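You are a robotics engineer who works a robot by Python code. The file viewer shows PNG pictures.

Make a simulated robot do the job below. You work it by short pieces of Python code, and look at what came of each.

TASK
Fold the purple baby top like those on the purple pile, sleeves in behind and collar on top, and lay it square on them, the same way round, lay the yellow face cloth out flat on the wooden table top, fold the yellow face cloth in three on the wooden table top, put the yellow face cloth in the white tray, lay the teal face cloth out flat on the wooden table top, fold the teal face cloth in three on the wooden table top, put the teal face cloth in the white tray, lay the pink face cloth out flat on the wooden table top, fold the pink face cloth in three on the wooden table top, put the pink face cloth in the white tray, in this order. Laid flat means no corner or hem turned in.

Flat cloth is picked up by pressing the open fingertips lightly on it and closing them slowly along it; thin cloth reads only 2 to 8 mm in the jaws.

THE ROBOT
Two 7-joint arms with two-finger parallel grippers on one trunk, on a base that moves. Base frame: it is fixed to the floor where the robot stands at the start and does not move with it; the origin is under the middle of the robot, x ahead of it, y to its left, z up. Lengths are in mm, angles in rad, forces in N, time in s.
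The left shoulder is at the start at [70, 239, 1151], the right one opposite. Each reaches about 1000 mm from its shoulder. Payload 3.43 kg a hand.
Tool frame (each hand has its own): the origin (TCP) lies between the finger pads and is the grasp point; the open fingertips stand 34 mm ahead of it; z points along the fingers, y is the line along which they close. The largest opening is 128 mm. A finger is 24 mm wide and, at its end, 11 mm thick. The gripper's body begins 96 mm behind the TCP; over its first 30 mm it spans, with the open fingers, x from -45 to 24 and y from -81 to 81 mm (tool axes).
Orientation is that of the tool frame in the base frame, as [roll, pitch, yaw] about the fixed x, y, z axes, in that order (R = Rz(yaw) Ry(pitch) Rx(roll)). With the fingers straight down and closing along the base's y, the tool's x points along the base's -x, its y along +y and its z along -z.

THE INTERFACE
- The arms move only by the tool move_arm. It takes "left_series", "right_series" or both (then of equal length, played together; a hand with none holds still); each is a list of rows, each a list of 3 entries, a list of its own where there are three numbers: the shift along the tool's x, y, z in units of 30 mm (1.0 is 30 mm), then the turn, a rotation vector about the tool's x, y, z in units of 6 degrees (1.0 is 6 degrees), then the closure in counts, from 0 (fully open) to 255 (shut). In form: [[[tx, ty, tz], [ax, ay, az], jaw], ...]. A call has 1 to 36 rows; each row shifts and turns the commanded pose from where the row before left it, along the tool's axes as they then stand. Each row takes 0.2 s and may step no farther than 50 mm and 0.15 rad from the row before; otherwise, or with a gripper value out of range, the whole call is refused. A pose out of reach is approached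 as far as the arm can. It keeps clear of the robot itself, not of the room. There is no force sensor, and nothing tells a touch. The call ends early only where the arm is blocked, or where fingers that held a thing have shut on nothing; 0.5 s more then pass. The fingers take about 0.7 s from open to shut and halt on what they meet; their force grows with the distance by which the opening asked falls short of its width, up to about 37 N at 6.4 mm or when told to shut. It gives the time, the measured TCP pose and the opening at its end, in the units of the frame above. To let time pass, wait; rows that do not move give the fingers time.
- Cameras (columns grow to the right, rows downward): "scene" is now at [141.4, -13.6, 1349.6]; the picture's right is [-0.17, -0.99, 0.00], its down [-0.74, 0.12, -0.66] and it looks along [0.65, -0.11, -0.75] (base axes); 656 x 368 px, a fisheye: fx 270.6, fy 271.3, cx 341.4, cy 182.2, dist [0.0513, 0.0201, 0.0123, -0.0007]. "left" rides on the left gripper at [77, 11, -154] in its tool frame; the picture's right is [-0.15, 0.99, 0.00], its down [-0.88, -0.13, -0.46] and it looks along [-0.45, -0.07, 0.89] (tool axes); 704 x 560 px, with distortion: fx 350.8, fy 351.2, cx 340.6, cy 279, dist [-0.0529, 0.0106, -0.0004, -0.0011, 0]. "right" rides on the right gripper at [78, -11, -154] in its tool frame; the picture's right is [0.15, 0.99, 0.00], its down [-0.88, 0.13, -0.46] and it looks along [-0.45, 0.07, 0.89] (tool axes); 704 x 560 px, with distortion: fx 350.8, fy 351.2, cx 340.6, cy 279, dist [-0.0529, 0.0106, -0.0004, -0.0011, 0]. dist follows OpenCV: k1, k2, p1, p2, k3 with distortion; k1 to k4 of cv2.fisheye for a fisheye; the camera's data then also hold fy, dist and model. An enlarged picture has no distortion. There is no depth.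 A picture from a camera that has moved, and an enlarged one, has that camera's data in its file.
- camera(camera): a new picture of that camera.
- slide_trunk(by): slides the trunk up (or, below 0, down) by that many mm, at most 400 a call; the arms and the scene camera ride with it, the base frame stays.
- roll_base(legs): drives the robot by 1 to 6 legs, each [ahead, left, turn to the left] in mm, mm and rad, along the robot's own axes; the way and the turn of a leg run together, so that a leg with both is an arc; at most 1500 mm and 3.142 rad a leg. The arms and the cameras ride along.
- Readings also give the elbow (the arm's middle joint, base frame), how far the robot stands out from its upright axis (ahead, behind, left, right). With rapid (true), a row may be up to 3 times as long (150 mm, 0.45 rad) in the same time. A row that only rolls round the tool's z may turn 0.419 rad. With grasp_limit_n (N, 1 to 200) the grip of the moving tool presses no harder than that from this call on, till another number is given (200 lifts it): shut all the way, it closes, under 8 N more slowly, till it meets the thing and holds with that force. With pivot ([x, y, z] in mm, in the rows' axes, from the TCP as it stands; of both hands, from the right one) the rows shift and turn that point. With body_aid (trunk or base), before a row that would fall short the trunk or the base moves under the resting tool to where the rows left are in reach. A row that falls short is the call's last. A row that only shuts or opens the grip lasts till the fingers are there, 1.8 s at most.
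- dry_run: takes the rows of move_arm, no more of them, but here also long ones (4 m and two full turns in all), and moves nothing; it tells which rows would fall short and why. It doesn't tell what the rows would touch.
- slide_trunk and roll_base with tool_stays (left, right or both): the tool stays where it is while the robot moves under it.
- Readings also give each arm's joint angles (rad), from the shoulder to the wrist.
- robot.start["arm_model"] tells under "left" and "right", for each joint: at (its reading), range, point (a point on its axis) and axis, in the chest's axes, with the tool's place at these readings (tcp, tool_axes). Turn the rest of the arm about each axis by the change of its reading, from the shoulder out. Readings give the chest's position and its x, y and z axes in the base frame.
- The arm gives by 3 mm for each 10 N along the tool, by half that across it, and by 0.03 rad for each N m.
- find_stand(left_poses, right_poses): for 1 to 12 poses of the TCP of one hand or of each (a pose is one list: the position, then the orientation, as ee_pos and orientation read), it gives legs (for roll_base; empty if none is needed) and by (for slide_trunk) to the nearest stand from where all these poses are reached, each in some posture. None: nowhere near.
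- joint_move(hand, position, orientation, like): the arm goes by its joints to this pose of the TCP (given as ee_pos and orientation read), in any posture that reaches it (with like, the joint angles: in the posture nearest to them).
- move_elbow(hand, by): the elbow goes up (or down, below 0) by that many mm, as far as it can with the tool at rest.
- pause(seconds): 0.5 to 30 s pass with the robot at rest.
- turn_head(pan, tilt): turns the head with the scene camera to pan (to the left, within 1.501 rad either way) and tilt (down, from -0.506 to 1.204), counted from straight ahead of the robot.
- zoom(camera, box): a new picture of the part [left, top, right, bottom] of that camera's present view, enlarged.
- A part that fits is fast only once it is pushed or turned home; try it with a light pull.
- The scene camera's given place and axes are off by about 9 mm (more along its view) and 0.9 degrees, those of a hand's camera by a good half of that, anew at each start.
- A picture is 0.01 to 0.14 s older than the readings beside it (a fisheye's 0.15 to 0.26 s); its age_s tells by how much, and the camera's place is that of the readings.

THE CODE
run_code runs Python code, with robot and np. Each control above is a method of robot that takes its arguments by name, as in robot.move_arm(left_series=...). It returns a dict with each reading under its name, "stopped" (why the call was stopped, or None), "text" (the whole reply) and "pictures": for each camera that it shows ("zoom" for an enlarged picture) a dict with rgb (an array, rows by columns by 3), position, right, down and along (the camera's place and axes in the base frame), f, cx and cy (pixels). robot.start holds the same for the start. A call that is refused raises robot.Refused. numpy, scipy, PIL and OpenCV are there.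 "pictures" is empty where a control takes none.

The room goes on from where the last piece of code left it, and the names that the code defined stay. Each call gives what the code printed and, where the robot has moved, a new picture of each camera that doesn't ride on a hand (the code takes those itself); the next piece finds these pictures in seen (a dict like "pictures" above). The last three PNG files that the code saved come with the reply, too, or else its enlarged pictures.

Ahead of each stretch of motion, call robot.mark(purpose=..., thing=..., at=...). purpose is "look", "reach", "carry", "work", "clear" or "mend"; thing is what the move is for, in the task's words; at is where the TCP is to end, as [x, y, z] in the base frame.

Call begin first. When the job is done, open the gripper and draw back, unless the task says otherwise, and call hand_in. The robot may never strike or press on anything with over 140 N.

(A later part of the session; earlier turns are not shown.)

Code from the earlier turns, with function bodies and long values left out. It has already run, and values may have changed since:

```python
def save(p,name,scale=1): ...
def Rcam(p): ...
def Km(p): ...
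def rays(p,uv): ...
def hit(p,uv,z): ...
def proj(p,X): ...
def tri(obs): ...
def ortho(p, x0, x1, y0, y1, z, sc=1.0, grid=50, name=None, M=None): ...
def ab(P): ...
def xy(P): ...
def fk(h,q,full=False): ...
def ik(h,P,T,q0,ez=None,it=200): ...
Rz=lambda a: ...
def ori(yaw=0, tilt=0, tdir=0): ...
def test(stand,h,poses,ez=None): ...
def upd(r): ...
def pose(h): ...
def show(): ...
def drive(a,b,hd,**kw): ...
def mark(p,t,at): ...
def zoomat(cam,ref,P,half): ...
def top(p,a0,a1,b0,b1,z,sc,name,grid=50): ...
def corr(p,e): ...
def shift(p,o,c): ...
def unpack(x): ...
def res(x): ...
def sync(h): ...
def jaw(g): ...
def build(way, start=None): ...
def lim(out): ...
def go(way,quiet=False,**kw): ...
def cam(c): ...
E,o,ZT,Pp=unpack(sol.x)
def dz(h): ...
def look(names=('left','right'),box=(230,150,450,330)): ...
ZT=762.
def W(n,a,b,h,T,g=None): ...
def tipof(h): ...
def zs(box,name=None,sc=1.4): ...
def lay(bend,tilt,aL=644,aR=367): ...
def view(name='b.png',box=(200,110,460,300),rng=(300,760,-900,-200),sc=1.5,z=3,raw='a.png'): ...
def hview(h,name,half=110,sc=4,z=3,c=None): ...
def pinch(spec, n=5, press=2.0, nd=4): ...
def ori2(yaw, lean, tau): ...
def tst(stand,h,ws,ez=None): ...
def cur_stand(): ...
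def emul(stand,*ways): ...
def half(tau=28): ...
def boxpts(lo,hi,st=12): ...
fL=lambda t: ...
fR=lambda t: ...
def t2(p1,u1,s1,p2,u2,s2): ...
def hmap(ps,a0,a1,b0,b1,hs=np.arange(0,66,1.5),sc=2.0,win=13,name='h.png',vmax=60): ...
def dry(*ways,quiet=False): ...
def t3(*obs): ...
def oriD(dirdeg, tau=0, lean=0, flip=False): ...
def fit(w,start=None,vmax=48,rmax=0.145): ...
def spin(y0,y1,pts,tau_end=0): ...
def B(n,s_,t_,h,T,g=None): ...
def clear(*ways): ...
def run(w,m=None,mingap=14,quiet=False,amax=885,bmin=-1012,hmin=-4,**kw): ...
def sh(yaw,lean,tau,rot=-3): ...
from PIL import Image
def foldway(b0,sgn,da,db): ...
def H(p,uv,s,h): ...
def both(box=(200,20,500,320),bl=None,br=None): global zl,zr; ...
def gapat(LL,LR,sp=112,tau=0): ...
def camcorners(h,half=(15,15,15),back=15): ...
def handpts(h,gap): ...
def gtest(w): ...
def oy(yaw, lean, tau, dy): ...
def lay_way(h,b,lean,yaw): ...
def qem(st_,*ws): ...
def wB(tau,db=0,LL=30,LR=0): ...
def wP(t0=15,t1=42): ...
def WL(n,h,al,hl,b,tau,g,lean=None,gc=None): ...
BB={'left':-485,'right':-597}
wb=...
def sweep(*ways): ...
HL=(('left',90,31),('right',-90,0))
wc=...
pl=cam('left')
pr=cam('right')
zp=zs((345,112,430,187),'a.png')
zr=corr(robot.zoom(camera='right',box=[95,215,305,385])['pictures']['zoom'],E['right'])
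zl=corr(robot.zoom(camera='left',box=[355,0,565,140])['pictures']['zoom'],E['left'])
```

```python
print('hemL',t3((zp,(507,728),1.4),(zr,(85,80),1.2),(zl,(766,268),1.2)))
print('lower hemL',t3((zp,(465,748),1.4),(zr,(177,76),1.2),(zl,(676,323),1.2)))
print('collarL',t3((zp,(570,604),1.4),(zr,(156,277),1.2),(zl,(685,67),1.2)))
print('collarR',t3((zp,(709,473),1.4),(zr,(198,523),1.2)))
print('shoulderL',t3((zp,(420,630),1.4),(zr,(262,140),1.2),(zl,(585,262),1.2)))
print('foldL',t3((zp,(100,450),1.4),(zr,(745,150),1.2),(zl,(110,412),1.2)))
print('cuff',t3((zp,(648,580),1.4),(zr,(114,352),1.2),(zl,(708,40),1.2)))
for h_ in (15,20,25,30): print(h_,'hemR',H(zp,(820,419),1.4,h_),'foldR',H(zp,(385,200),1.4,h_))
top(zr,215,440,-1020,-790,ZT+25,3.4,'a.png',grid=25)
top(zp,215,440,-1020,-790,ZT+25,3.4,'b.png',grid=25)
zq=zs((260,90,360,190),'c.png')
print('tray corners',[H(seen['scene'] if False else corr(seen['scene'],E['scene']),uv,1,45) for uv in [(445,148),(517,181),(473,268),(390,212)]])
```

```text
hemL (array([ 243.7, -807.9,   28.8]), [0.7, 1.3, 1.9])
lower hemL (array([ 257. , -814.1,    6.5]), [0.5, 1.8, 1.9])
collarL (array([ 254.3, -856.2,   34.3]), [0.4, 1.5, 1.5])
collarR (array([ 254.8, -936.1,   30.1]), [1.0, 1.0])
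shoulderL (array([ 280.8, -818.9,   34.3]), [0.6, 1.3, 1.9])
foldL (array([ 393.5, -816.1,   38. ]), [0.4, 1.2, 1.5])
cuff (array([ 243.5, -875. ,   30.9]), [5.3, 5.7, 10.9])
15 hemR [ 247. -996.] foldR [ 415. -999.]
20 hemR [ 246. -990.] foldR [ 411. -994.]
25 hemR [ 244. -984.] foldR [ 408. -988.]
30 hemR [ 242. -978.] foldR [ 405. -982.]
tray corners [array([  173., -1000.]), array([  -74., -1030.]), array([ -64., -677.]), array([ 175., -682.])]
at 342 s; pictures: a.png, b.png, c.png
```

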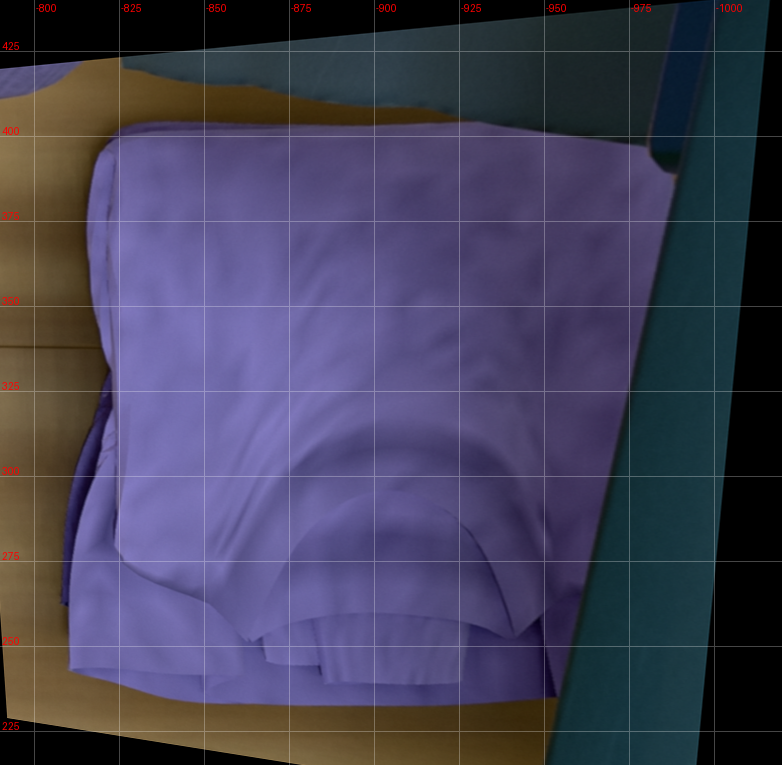

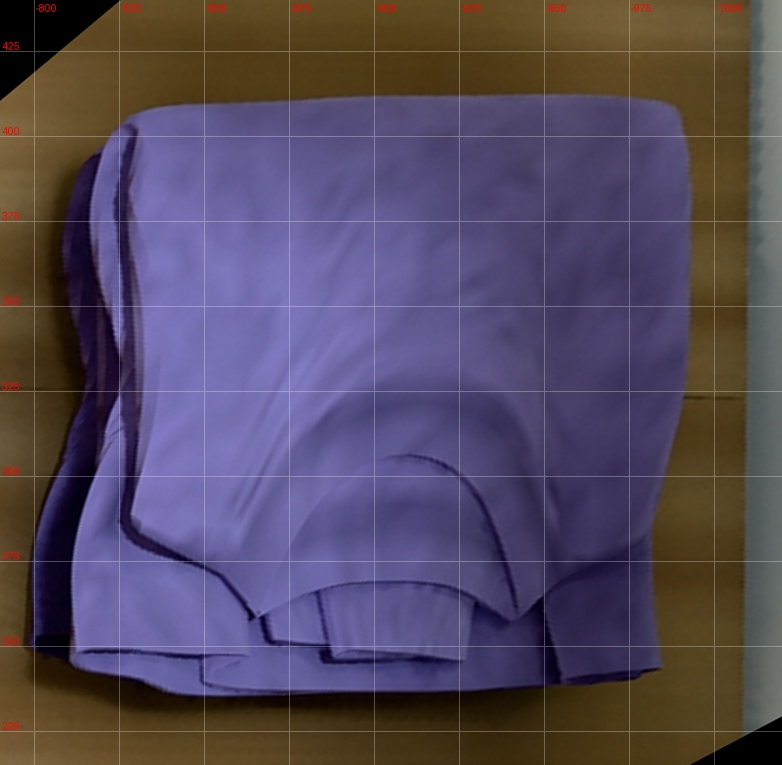

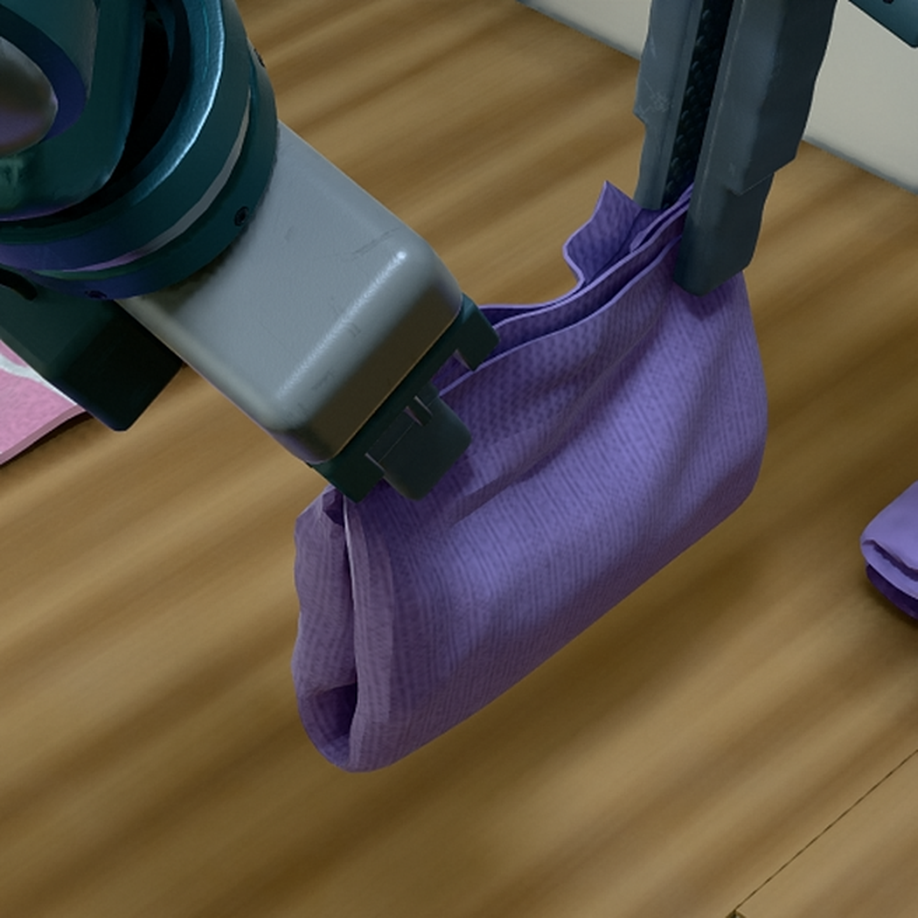

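```python
for h_ in (45,55,65,75): print(h_,H(zq,(350,770),1.4,h_),H(zq,(740,512),1.4,h_))
BP={'left':-841,'right':-953}
wd={h:[W(5,402,BP[h],178,ori2(y,l,14),0)] for h,y,l in HL}
def WT(n,h,a,hh,tau,g=0):
    y,l=[(y,l) for k,y,l in HL if k==h][0]; ld=12*np.sin(np.radians(l)); t=np.radians(tau)
    return W(n,a-ld*np.sin(t),BP[h],hh+ld*np.cos(t),ori2(y,l,tau),g)
we={h:[WT(2,h,400,155,16),WT(2,h,362,135,24),WT(2,h,325,102,32),WT(2,h,298,70,39),WT(2,h,284,48,43)] for h in BP}
wg={h:[WT(2,h,284,48,43,18),WT(3,h,245,84,43,20),WT(2,h,235,120,35,20)] for h in BP}
print(dry(wd,we,wg)); clear(wd,we,wg)
```

```text
45 [ 446. -620.] [ 433. -793.]
55 [ 438. -614.] [ 425. -785.]
65 [ 430. -609.] [ 418. -776.]
75 [ 423. -603.] [ 410. -767.]
LIMIT {'left_series': (5, 53.7, 0.0), 'right_series': (5, 53.7, 0.0)}
dry (x1): every row is in reach
False
hand gap min 19 at row 21; max a 472, min b -1007, min h 34.3
at 342 s; pictures: scene
```

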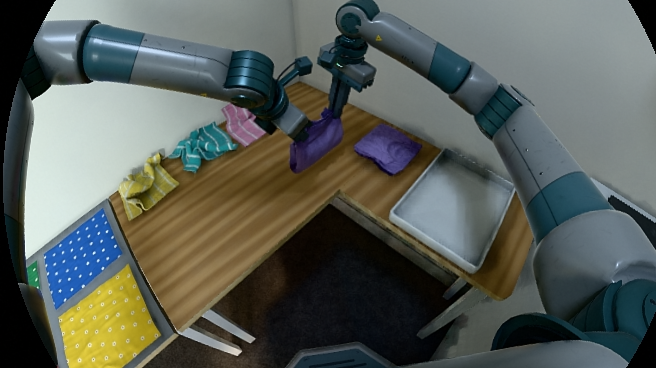

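```python
wd={h:[W(6,398,BP[h],176,ori2(y,l,14),0)] for h,y,l in HL}
r=run(wd,('carry','purple baby top',(390,-897,208)),bmin=-1020)
zp=zs((330,85,450,195),'a.png')
pl=cam('left'); pr=cam('right')
Image.fromarray(np.hstack([pl['rgb'],pr['rgb']])).save('c.png')
```

```text
hand gap min 20 at row 1; max a 472, min b -1007, min h 167.3
dry (x1): every row is in reach
t 343.4 stop None stand [ -69.4 -216.2] hd 5.0 chest z 1156.5
left [ 390.1 -825.5  965.2] z-ax [0.21, -0.51, -0.83] y-ax [-0.97, -0.0, -0.24] gap 7.0 elbow [ 424.3 -384.7 1252.9] q [1.83, -0.05, -1.96, 1.29, -1.71, 0.89, 0.55]
right [ 388.5 -954.7  970.8] z-ax [0.24, 0.0, -0.97] y-ax [0.97, 0.0, 0.24] gap 7.5 elbow [  22.6 -828.7 1125. ] q [1.45, 0.48, -1.1, 0.96, -1.84, 1.61, -1.85]
  dev left [-0.8 -2.1 -1.1] rot 0.006 gap 7.0
  dev right [-1.3 -1.7 -0.2] rot 0.004 gap 7.5
at 344 s; pictures: scene, a.png, c.png
```

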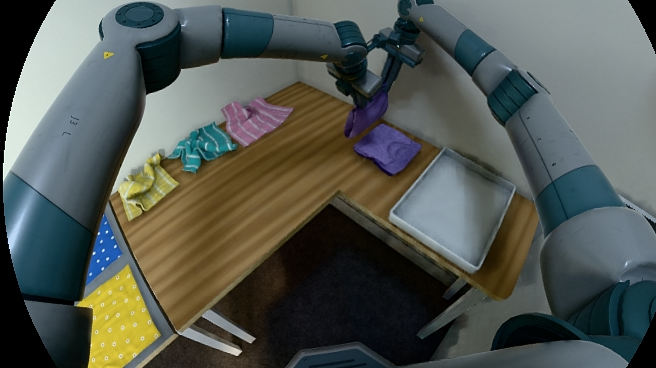

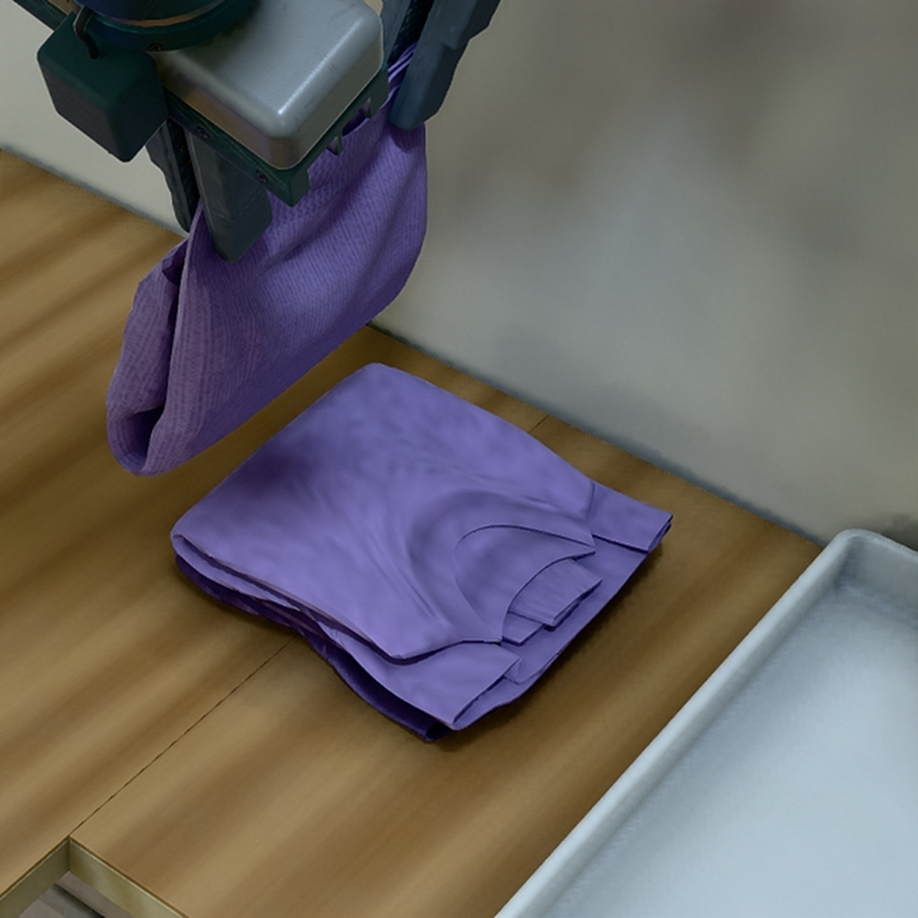

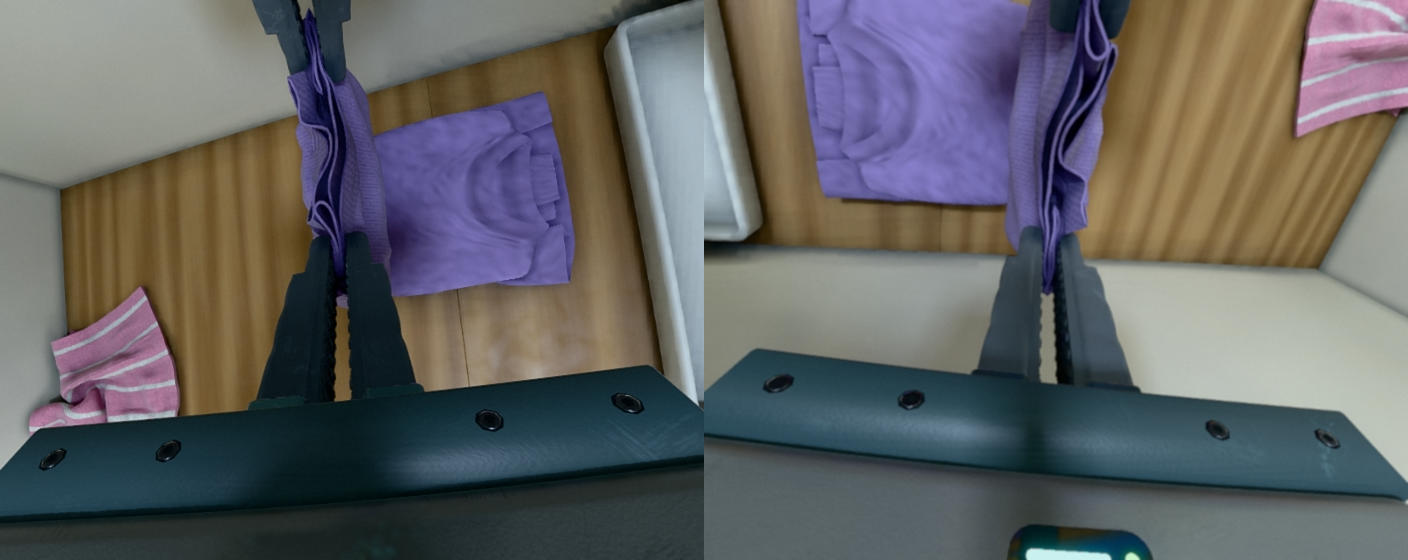

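```python
BP={'left':-839,'right':-951}
we={h:[WT(2,h,384,158,16),WT(2,h,354,132,24),WT(2,h,322,101,32),WT(2,h,298,70,39),WT(2,h,285,48,43)] for h in BP}
r=run(we,('carry','purple baby top',(262,-897,72)),bmin=-1020)
zp=zs((335,100,445,200),'a.png')
both(bl=(100,0,560,380),br=(120,0,580,380))
```

```text
hand gap min 19 at row 9; max a 455, min b -1007, min h 40.5
dry (x1): every row is in reach
!! time: 346.4
left_ee_pos: [776.0, -388.5, 857.9]
left_orientation: [-2.382, -0.407, -1.148]
left_finger_gap: 6.6
left_joint angles: [1.609, -0.323, -2.019, 1.377, -2.323, 1.302, 0.92]
left_elbow: [564.0, -85.9, 1159.0]
right_ee_pos: [870.0, -477.5, 859.4]
right_orientation: [2.471, -0.004, 2.354]
right_finger_gap: 7.5
right_joint angles: [0.963, 0.918, -0.913, 1.553, -1.784, 1.051, -1.808]
right_elbow: [464.0, -737.0, 1013.0]
left joints allow a turn about the tool's z of: [4.014, -2.443]
right joints allow a turn about the tool's z of: [5.585, -1.222]
trunk travel left (down, up): [-638.0, 302.0]
robot x, y, heading: [103.8, -201.9, 0.087]
stands out: [770.0, 300.0, 310.0, 650.0]
chest position: [110.2, -203.7, 1157.0]
chest axes: [[0.9962, 0.0868, -0.0045], [-0.0868, 0.9962, 0.0018], [0.0046, -0.0014, 1.0]]
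head pan, tilt: [-0.166, 0.845]
stopped in row 10 (right hand): the arm was blocked; the commanded pose is now the measured one
t 346.4 stop stopped in row 10 (right hand): the arm was blocked; the commanded pose is now the measured one stand [ -69.4 -216.2] hd 5.0 chest z 1157.0
left [ 274.  -823.4  857.9] z-ax [0.54, -0.51, -0.67] y-ax [-0.77, 0.0, -0.63] gap 6.6 elbow [ 338.1 -459.5 1159. ] q [1.61, -0.32, -2.02, 1.38, -2.32, 1.3, 0.92]
right [ 277.5 -952.8  859.4] z-ax [0.62, 0.0, -0.78] y-ax [0.78, -0.0, 0.62] gap 7.5 elbow [-193.  -849.2 1013. ] q [0.96, 0.92, -0.91, 1.55, -1.78, 1.05, -1.81]
  dev left [13.1 -1.9 22.1] rot 0.066 gap 6.6
  dev right [15.7 -1.8 24.5] rot 0.080 gap 7.5
at 347 s; pictures: scene, a.png, b.png, c.png
```

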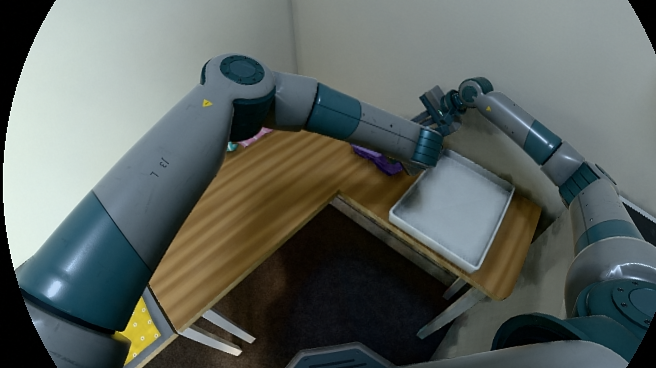

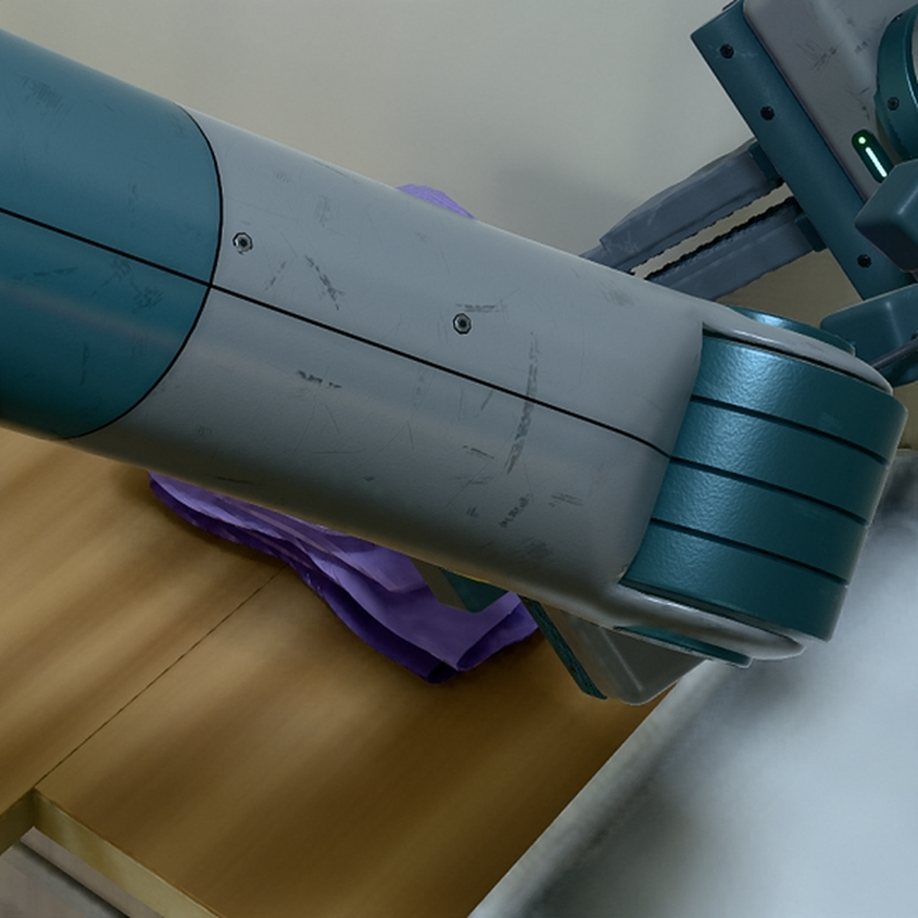

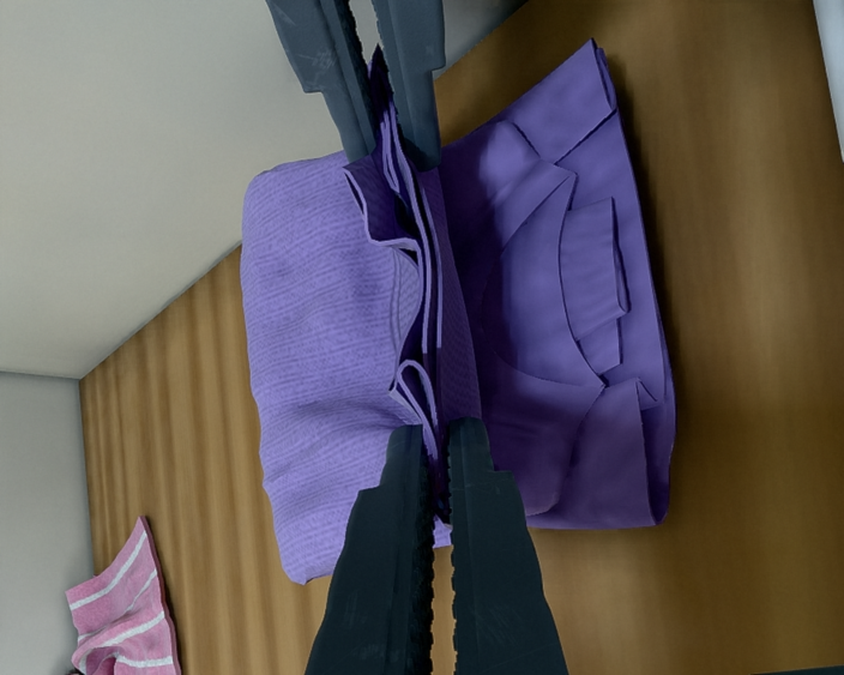

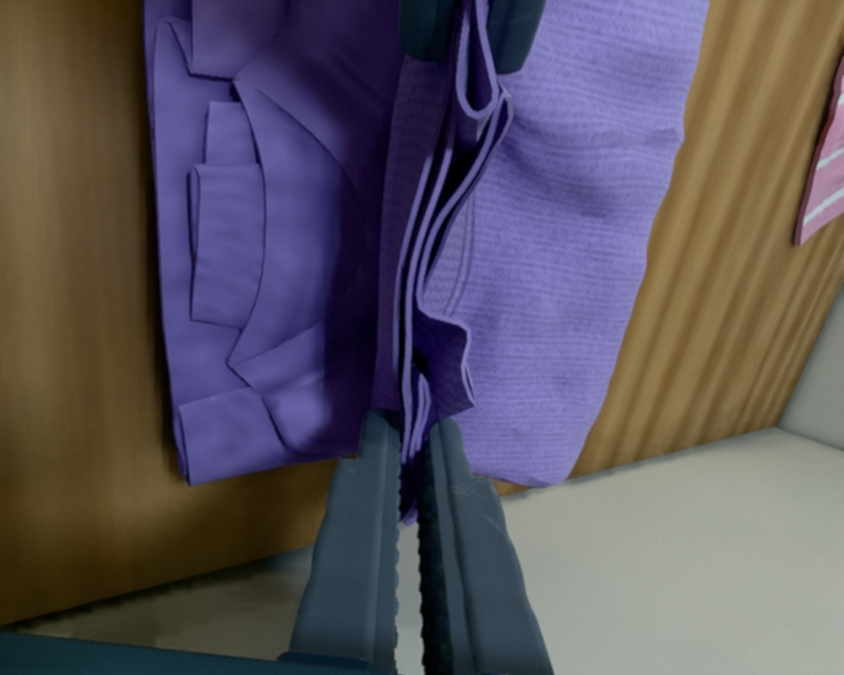

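```python
sync('left'); sync('right')
mark('look','chest of drawers',(277,-952,97))
r=robot.turn_head(pan=-1.15,tilt=0.75); upd(r)
p=robot.camera(camera='scene')['pictures']['scene']
save(p,'a.png',2)
print(p['position'],p['along'])
Image.fromarray(robot.start['pictures']['scene']['rgb']).resize((1312,736)).save('b.png')
```

```text
[ 206.3 -280.4 1364.3] [ 0.4 -0.6 -0.7]
at 348 s; pictures: scene, a.png, b.png
```

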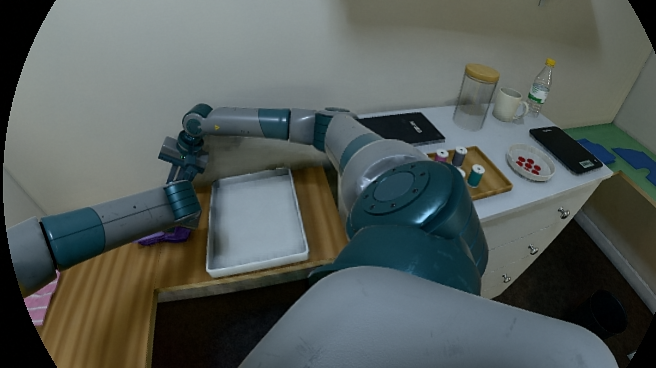

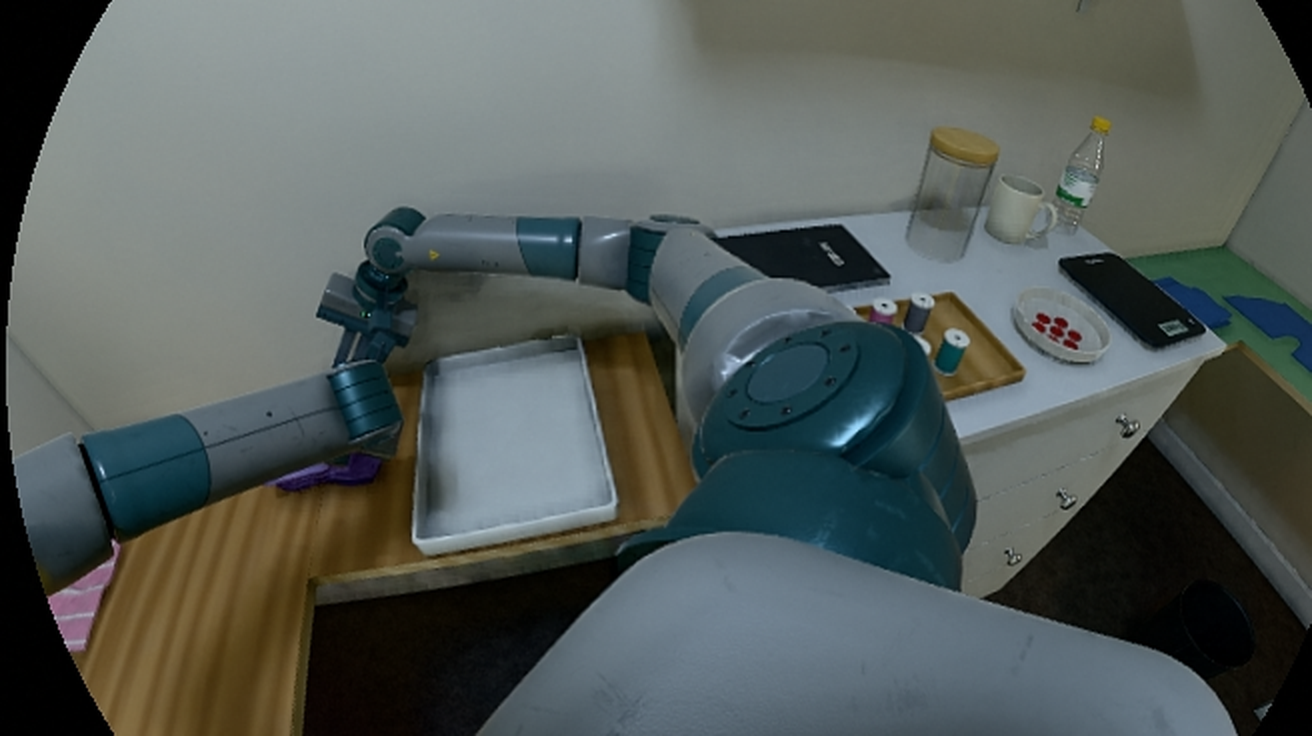

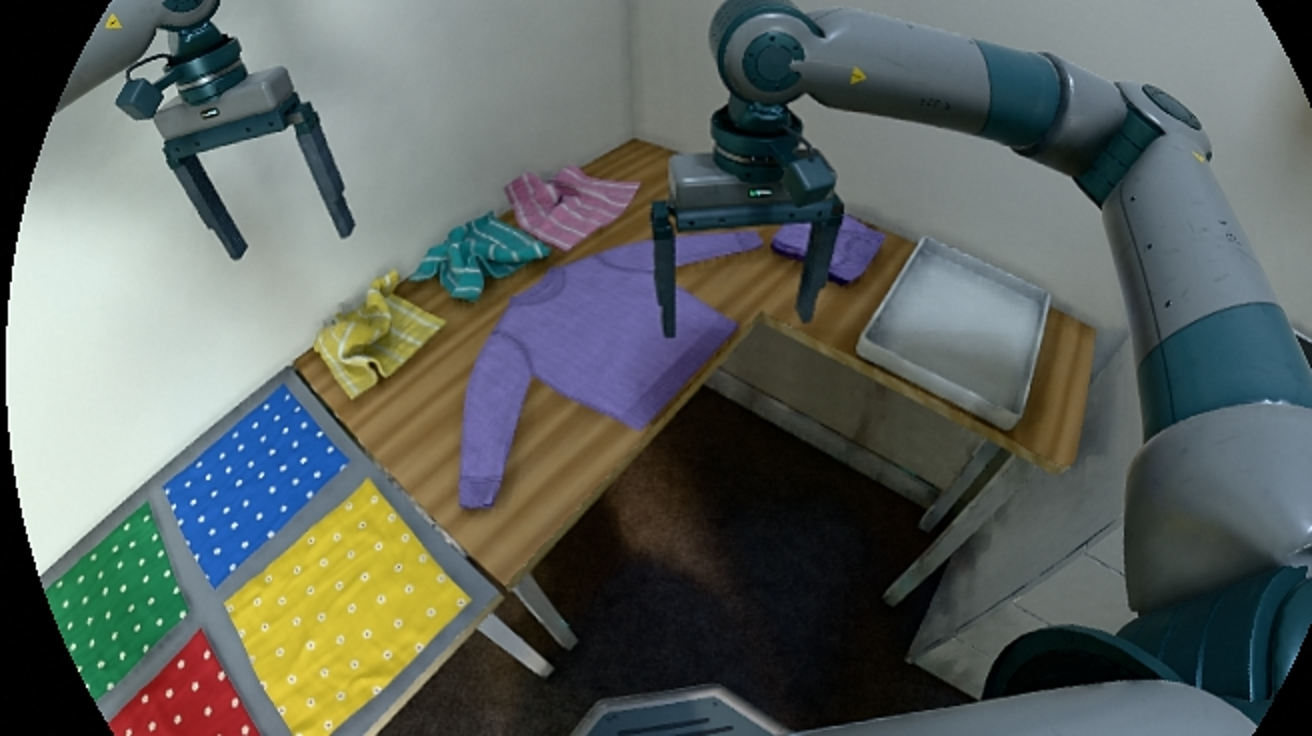

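```python
mark('mend','purple baby top',(277,-952,97))
r=robot.move_elbow(hand='right',by=170); upd(r); show()
r=robot.turn_head(pan=-0.166,tilt=0.845); upd(r)
sync('left'); sync('right')
print(tipof('left'),tipof('right'))
we={h:[WT(3,h,285,48,42)] for h in BP}
wg={h:[WT(2,h,285,48,42,18),WT(3,h,250,84,42,20),WT(2,h,245,120,30,20)] for h in BP}
print(dry(we,wg))
p=cam('scene'); save(p,'a.png',2)
```

```text
t 350.9 stop None stand [ -69.4 -216.3] hd 5.0 chest z 1152.8
left [ 275.1 -824.   859.2] z-ax [0.54, -0.51, -0.67] y-ax [-0.78, 0.0, -0.63] gap 6.6 elbow [ 338.  -459.6 1163. ] q [1.63, -0.32, -2.03, 1.38, -2.3, 1.29, 0.92]
right [ 277.2 -953.3  859.8] z-ax [0.63, 0.0, -0.78] y-ax [0.78, -0.0, 0.63] gap 7.5 elbow [-173.9 -874.  1181. ] q [1.74, 0.95, -2.13, 1.56, -1.27, 0.48, -1.84]
[ 293.2 -841.3   74.2] [ 298.7 -953.2   71.3]
dry (x1): every row is in reach
True
at 353 s; pictures: scene, a.png
```

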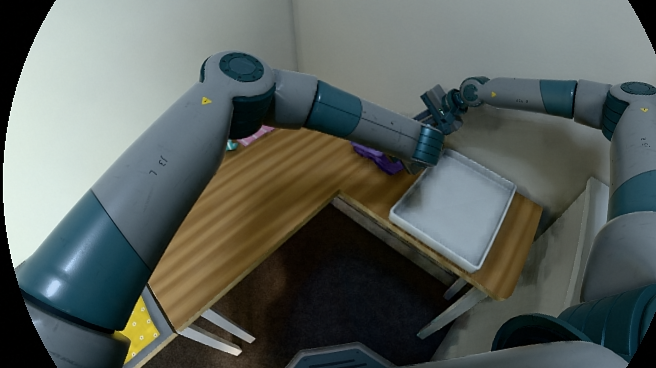

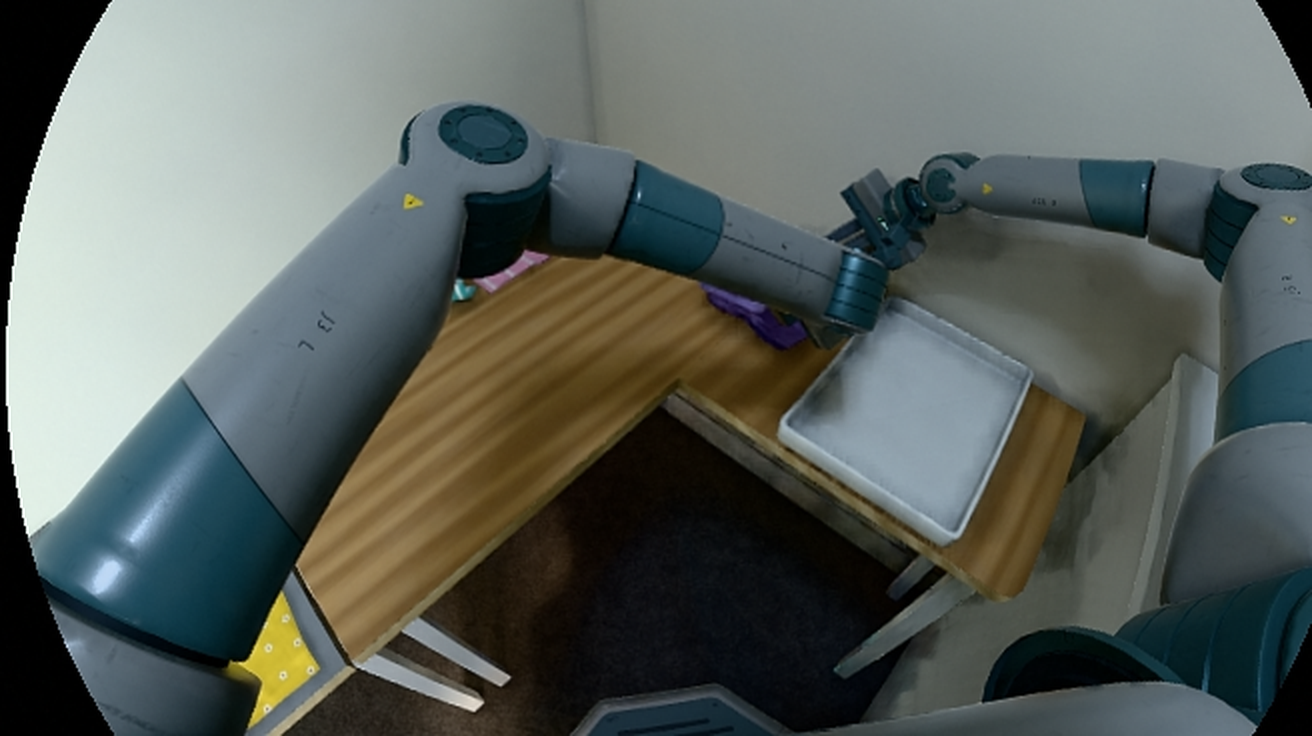

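```python
print(min(X[X[:,0]<205,2].min() for k,h,X in sweep(we,wg) if (X[:,0]<205).any()))
r=run(we,('carry','purple baby top',(262,-897,72)),bmin=-1020)
both(bl=(100,0,560,380),br=(120,0,580,380))
top(zl,215,440,-1020,-790,ZT+45,3.4,'a.png',grid=25)
```

```text
63.9796685663315
hand gap min 19 at row 0; max a 307, min b -1008, min h 40.6
dry (x1): every row is in reach
t 357.4 stop None stand [ -69.4 -216.2] hd 5.0 chest z 1155.5
left [ 261.5 -821.5  836.8] z-ax [0.57, -0.52, -0.64] y-ax [-0.74, -0.0, -0.67] gap 6.6 elbow [ 326.7 -463.9 1132. ] q [1.55, -0.35, -2.03, 1.36, -2.4, 1.36, 0.93]
right [ 262.9 -949.9  835.5] z-ax [0.67, -0.0, -0.74] y-ax [0.74, 0.0, 0.67] gap 7.5 elbow [-191.6 -874.7 1165. ] q [1.67, 0.99, -2.12, 1.59, -1.3, 0.38, -1.87]
  dev left [ 0.1 -0.   0.5] rot 0.004 gap 6.6
  dev right [0.7 1.1 0.2] rot 0.003 gap 7.5
at 358 s; pictures: scene, b.png, c.png, a.png
```

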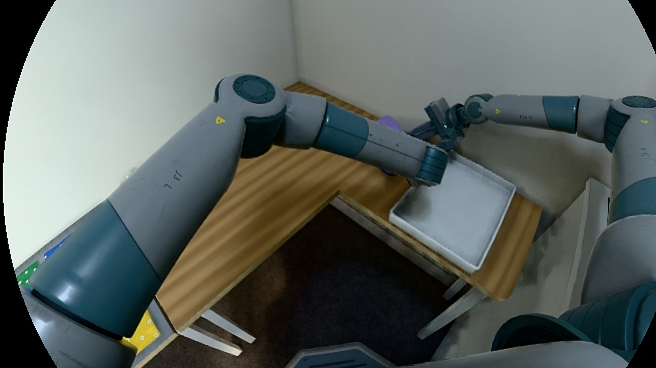

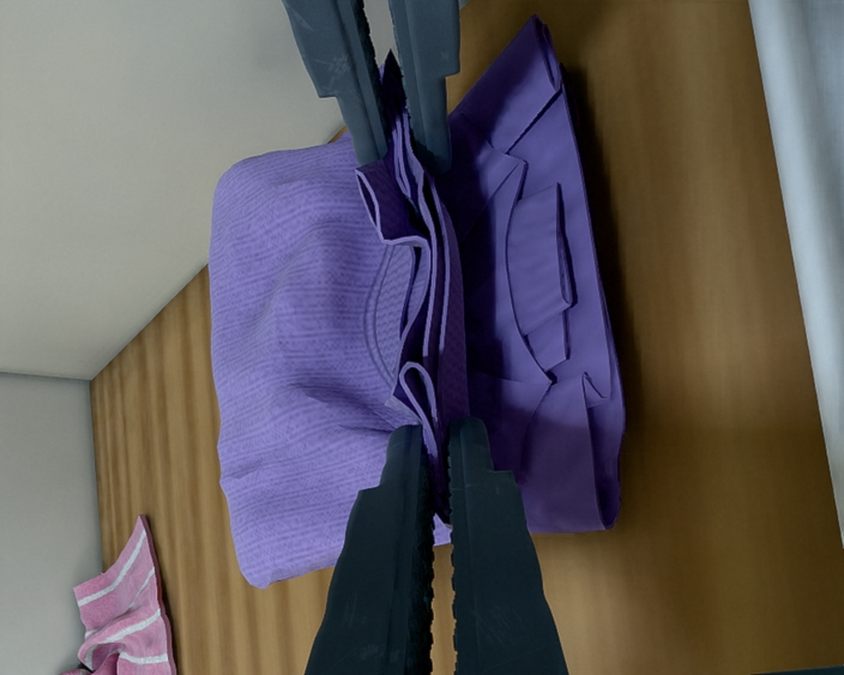

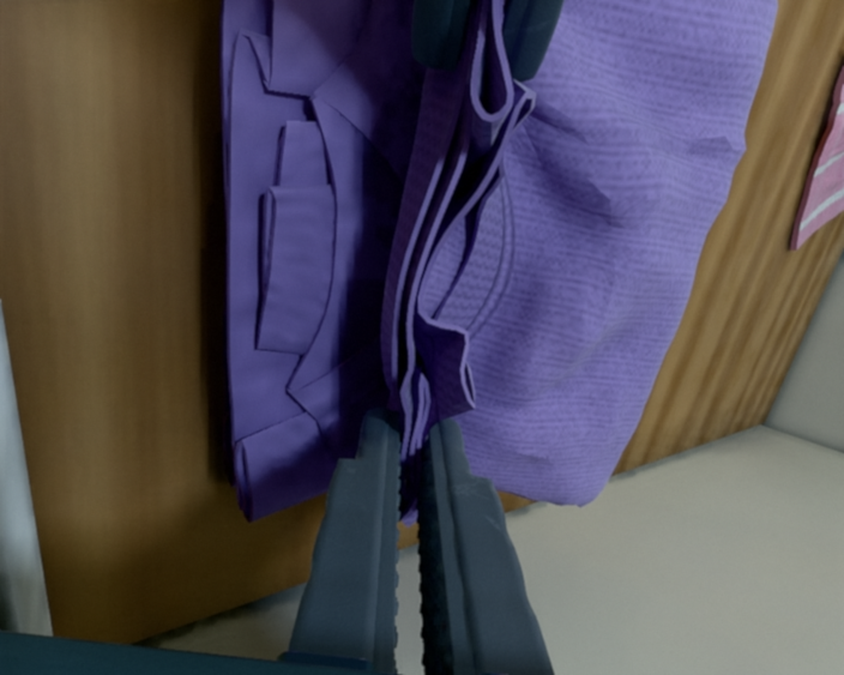

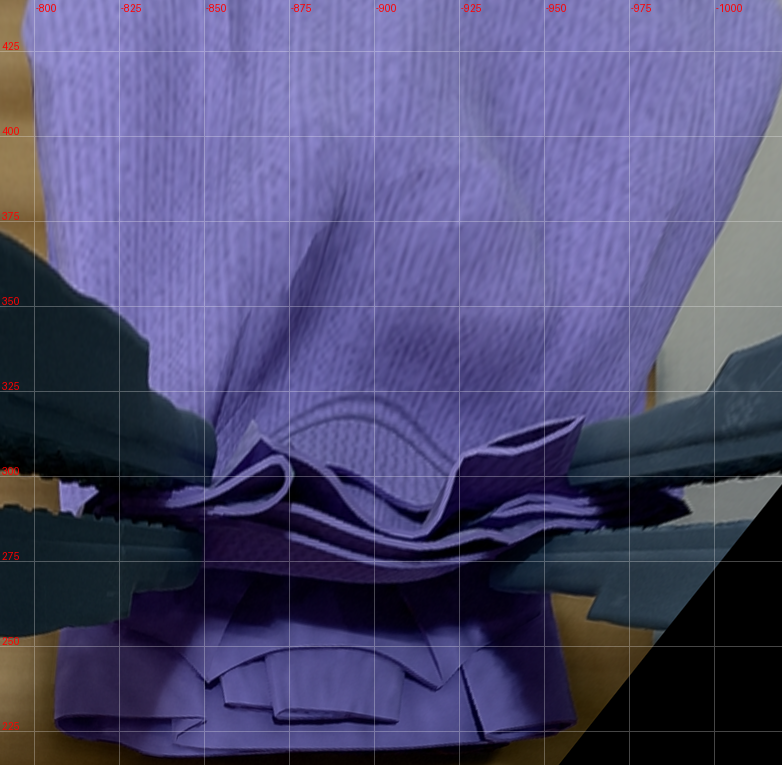

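```python
print('strip loop',t3((zl,(412,362),1.2),(zr,(488,122),1.2)))
print('collarR',t3((zl,(357,172),1.2),(zr,(472,408),1.2)))
print('collarL',t3((zl,(388,402),1.2),(zr,(535,92),1.2)))
print('fold crease',t3((zl,(222,480),1.2),(zr,(742,150),1.2)))
print('hem R corner',t3((zl,(390,52),1.2),(zr,(408,524),1.2)))
print('fold R corner',t3((zl,(232,170),1.2),(zr,(588,503),1.2)))
print('pile collarL',t3((zl,(555,380),1.2),(zr,(310,96),1.2)),'collarR',t3((zl,(526,162),1.2),(zr,(287,390),1.2)))
print('pile hemR',t3((zl,(535,15),1.2),(zr,(250,520),1.2)))
```

```text
strip loop (array([ 261.7, -859.6,   80.4]), [0.9, 0.9])
collarR (array([ 278.2, -926.4,   78.5]), [1.0, 1.0])
collarL (array([ 275.2, -851.6,   80. ]), [1.2, 1.2])
fold crease (array([ 387.1, -846.7,   82.2]), [1.1, 1.1])
hem R corner (array([ 272.4, -969.4,   65.2]), [2.4, 2.4])
fold R corner (array([ 365.9, -978.1,   76.6]), [3.2, 3.2])
pile collarL (array([ 252. , -857.2,   26.3]), [1.4, 1.4]) collarR (array([ 254.8, -938. ,   20. ]), [0.9, 0.9])
pile hemR (array([ 241.6, -982.8,   22.1]), [0.9, 0.9])
at 358 s; pictures: none, as the robot has not moved
```

```python
wg={h:[WT(1,h,280,47,42),WT(2,h,286,52,42,22),WT(3,h,250,55,42,24),WT(2,h,228,66,41,24),WT(3,h,232,135,24,24)] for h in BP}
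print(min(X[X[:,0]<205,2].min() for k,h,X in sweep(wg) if (X[:,0]<205).any()))
r=run(wg,('clear','purple baby top',(218,-897,165)),bmin=-1020)
zp=zs((335,100,445,200),'a.png')
both(bl=(100,0,560,380),br=(120,0,580,380))
```

```text
59.51903086412665
hand gap min 19 at row 9; max a 302, min b -1005, min h 37.3
dry (x1): every row is in reach
t 361.0 stop None stand [ -69.4 -216.2] hd 5.0 chest z 1152.6
left [ 217.8 -821.4  930.1] z-ax [0.34, -0.52, -0.78] y-ax [-0.92, 0.0, -0.4] gap 24.6 elbow [ 362.  -445.5 1157. ] q [1.59, -0.25, -1.69, 1.46, -2.22, 1.38, 0.82]
right [ 218.6 -949.2  928.7] z-ax [0.41, -0.0, -0.91] y-ax [0.91, 0.0, 0.41] gap 25.3 elbow [-196.6 -866.9 1234. ] q [1.95, 0.98, -2.16, 1.63, -1.31, 0.88, -1.74]
  dev left [0.2 0.1 0.8] rot 0.007 gap 24.6
  dev right [0.5 1.8 0.6] rot 0.005 gap 25.3
at 361 s; pictures: scene, a.png, b.png, c.png
```

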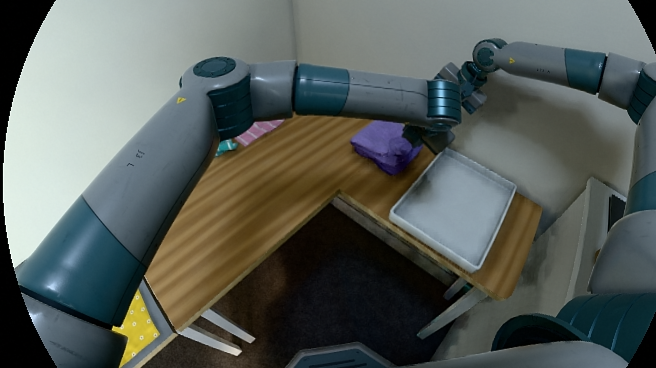

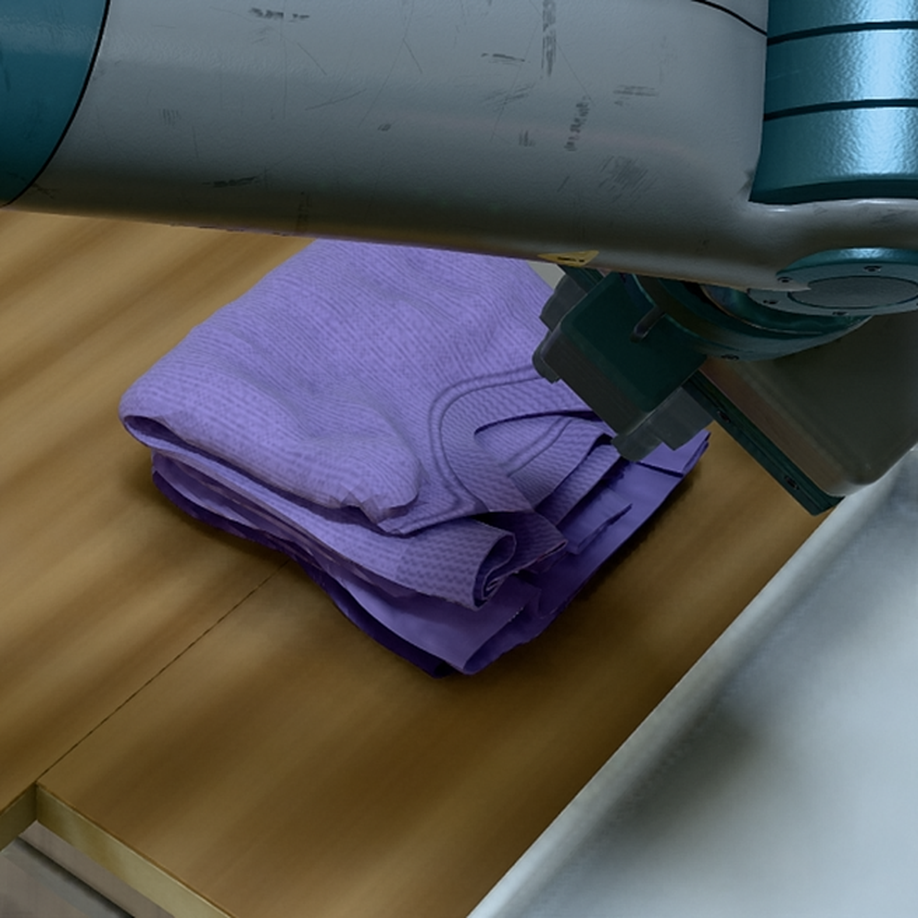

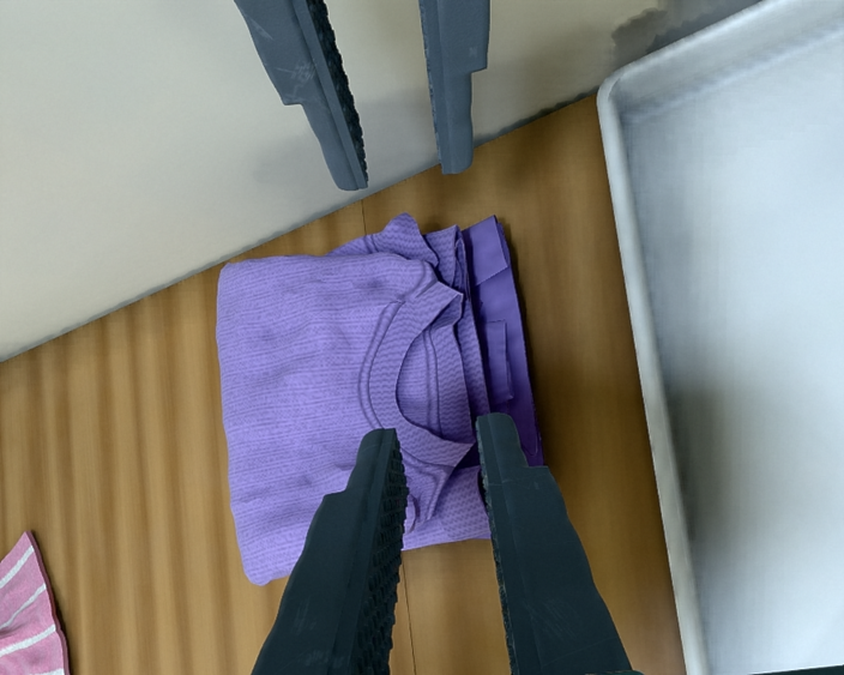

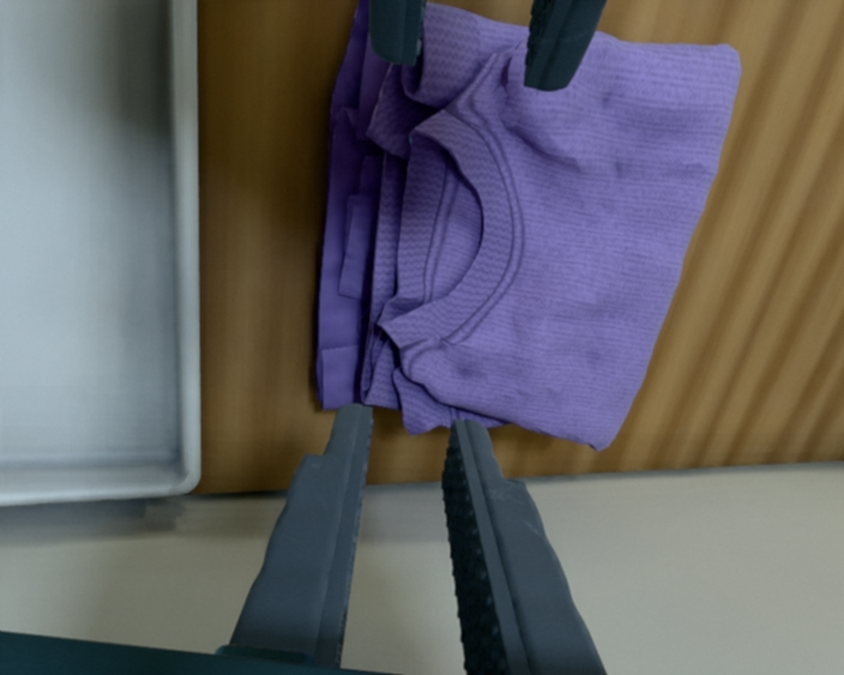

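```python
print('collarL',t3((zl,(474,444),1.2),(zr,(410,133),1.2),(zp,(530,511),1.4)))
print('collarR',t3((zl,(463,294),1.2),(zr,(380,324),1.2)))
print('hemR',t3((zl,(457,226),1.2),(zr,(365,403),1.2)))
print('cuffR',t3((zl,(407,214),1.2),(zr,(410,433),1.2)))
print('foldR',t3((zl,(224,265),1.2),(zr,(600,449),1.2)))
print('foldL',t3((zl,(255,584),1.2),(zr,(735,48),1.2),(zp,(121,412),1.4)))
print('pile hemR',t3((zl,(495,215),1.2),(zr,(323,408),1.2)))
print('shoulderR',t3((zl,(432,265),1.2),(zr,(406,372),1.2)))
print('neck',t3((zl,(397,385),1.2),(zr,(482,225),1.2)))
top(zl,215,440,-1020,-790,ZT+58,3.4,'a.png',grid=25)
top(zr,215,440,-1020,-790,ZT+58,3.4,'b.png',grid=25)
```

```text
collarL (array([ 251. , -853.9,   64.4]), [1.9, 1.4, 1.4])
collarR (array([ 251. , -928.3,   54.2]), [1.2, 1.2])
hemR (array([ 253.8, -969.8,   42.1]), [0.9, 0.9])
cuffR (array([ 279.9, -985. ,   45.2]), [0.7, 0.7])
foldR (array([ 398. , -991.4,   61.2]), [0.0, 0.0])
foldL (array([ 396.8, -799.6,   65.5]), [0.8, 0.2, 0.6])
pile hemR (array([ 240.3, -981.1,   18.6]), [0.8, 0.8])
shoulderR (array([ 268.6, -951. ,   49.7]), [2.0, 2.0])
neck (array([ 273.9, -881.8,   88.5]), [0.5, 0.5])
at 361 s; pictures: a.png, b.png
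```

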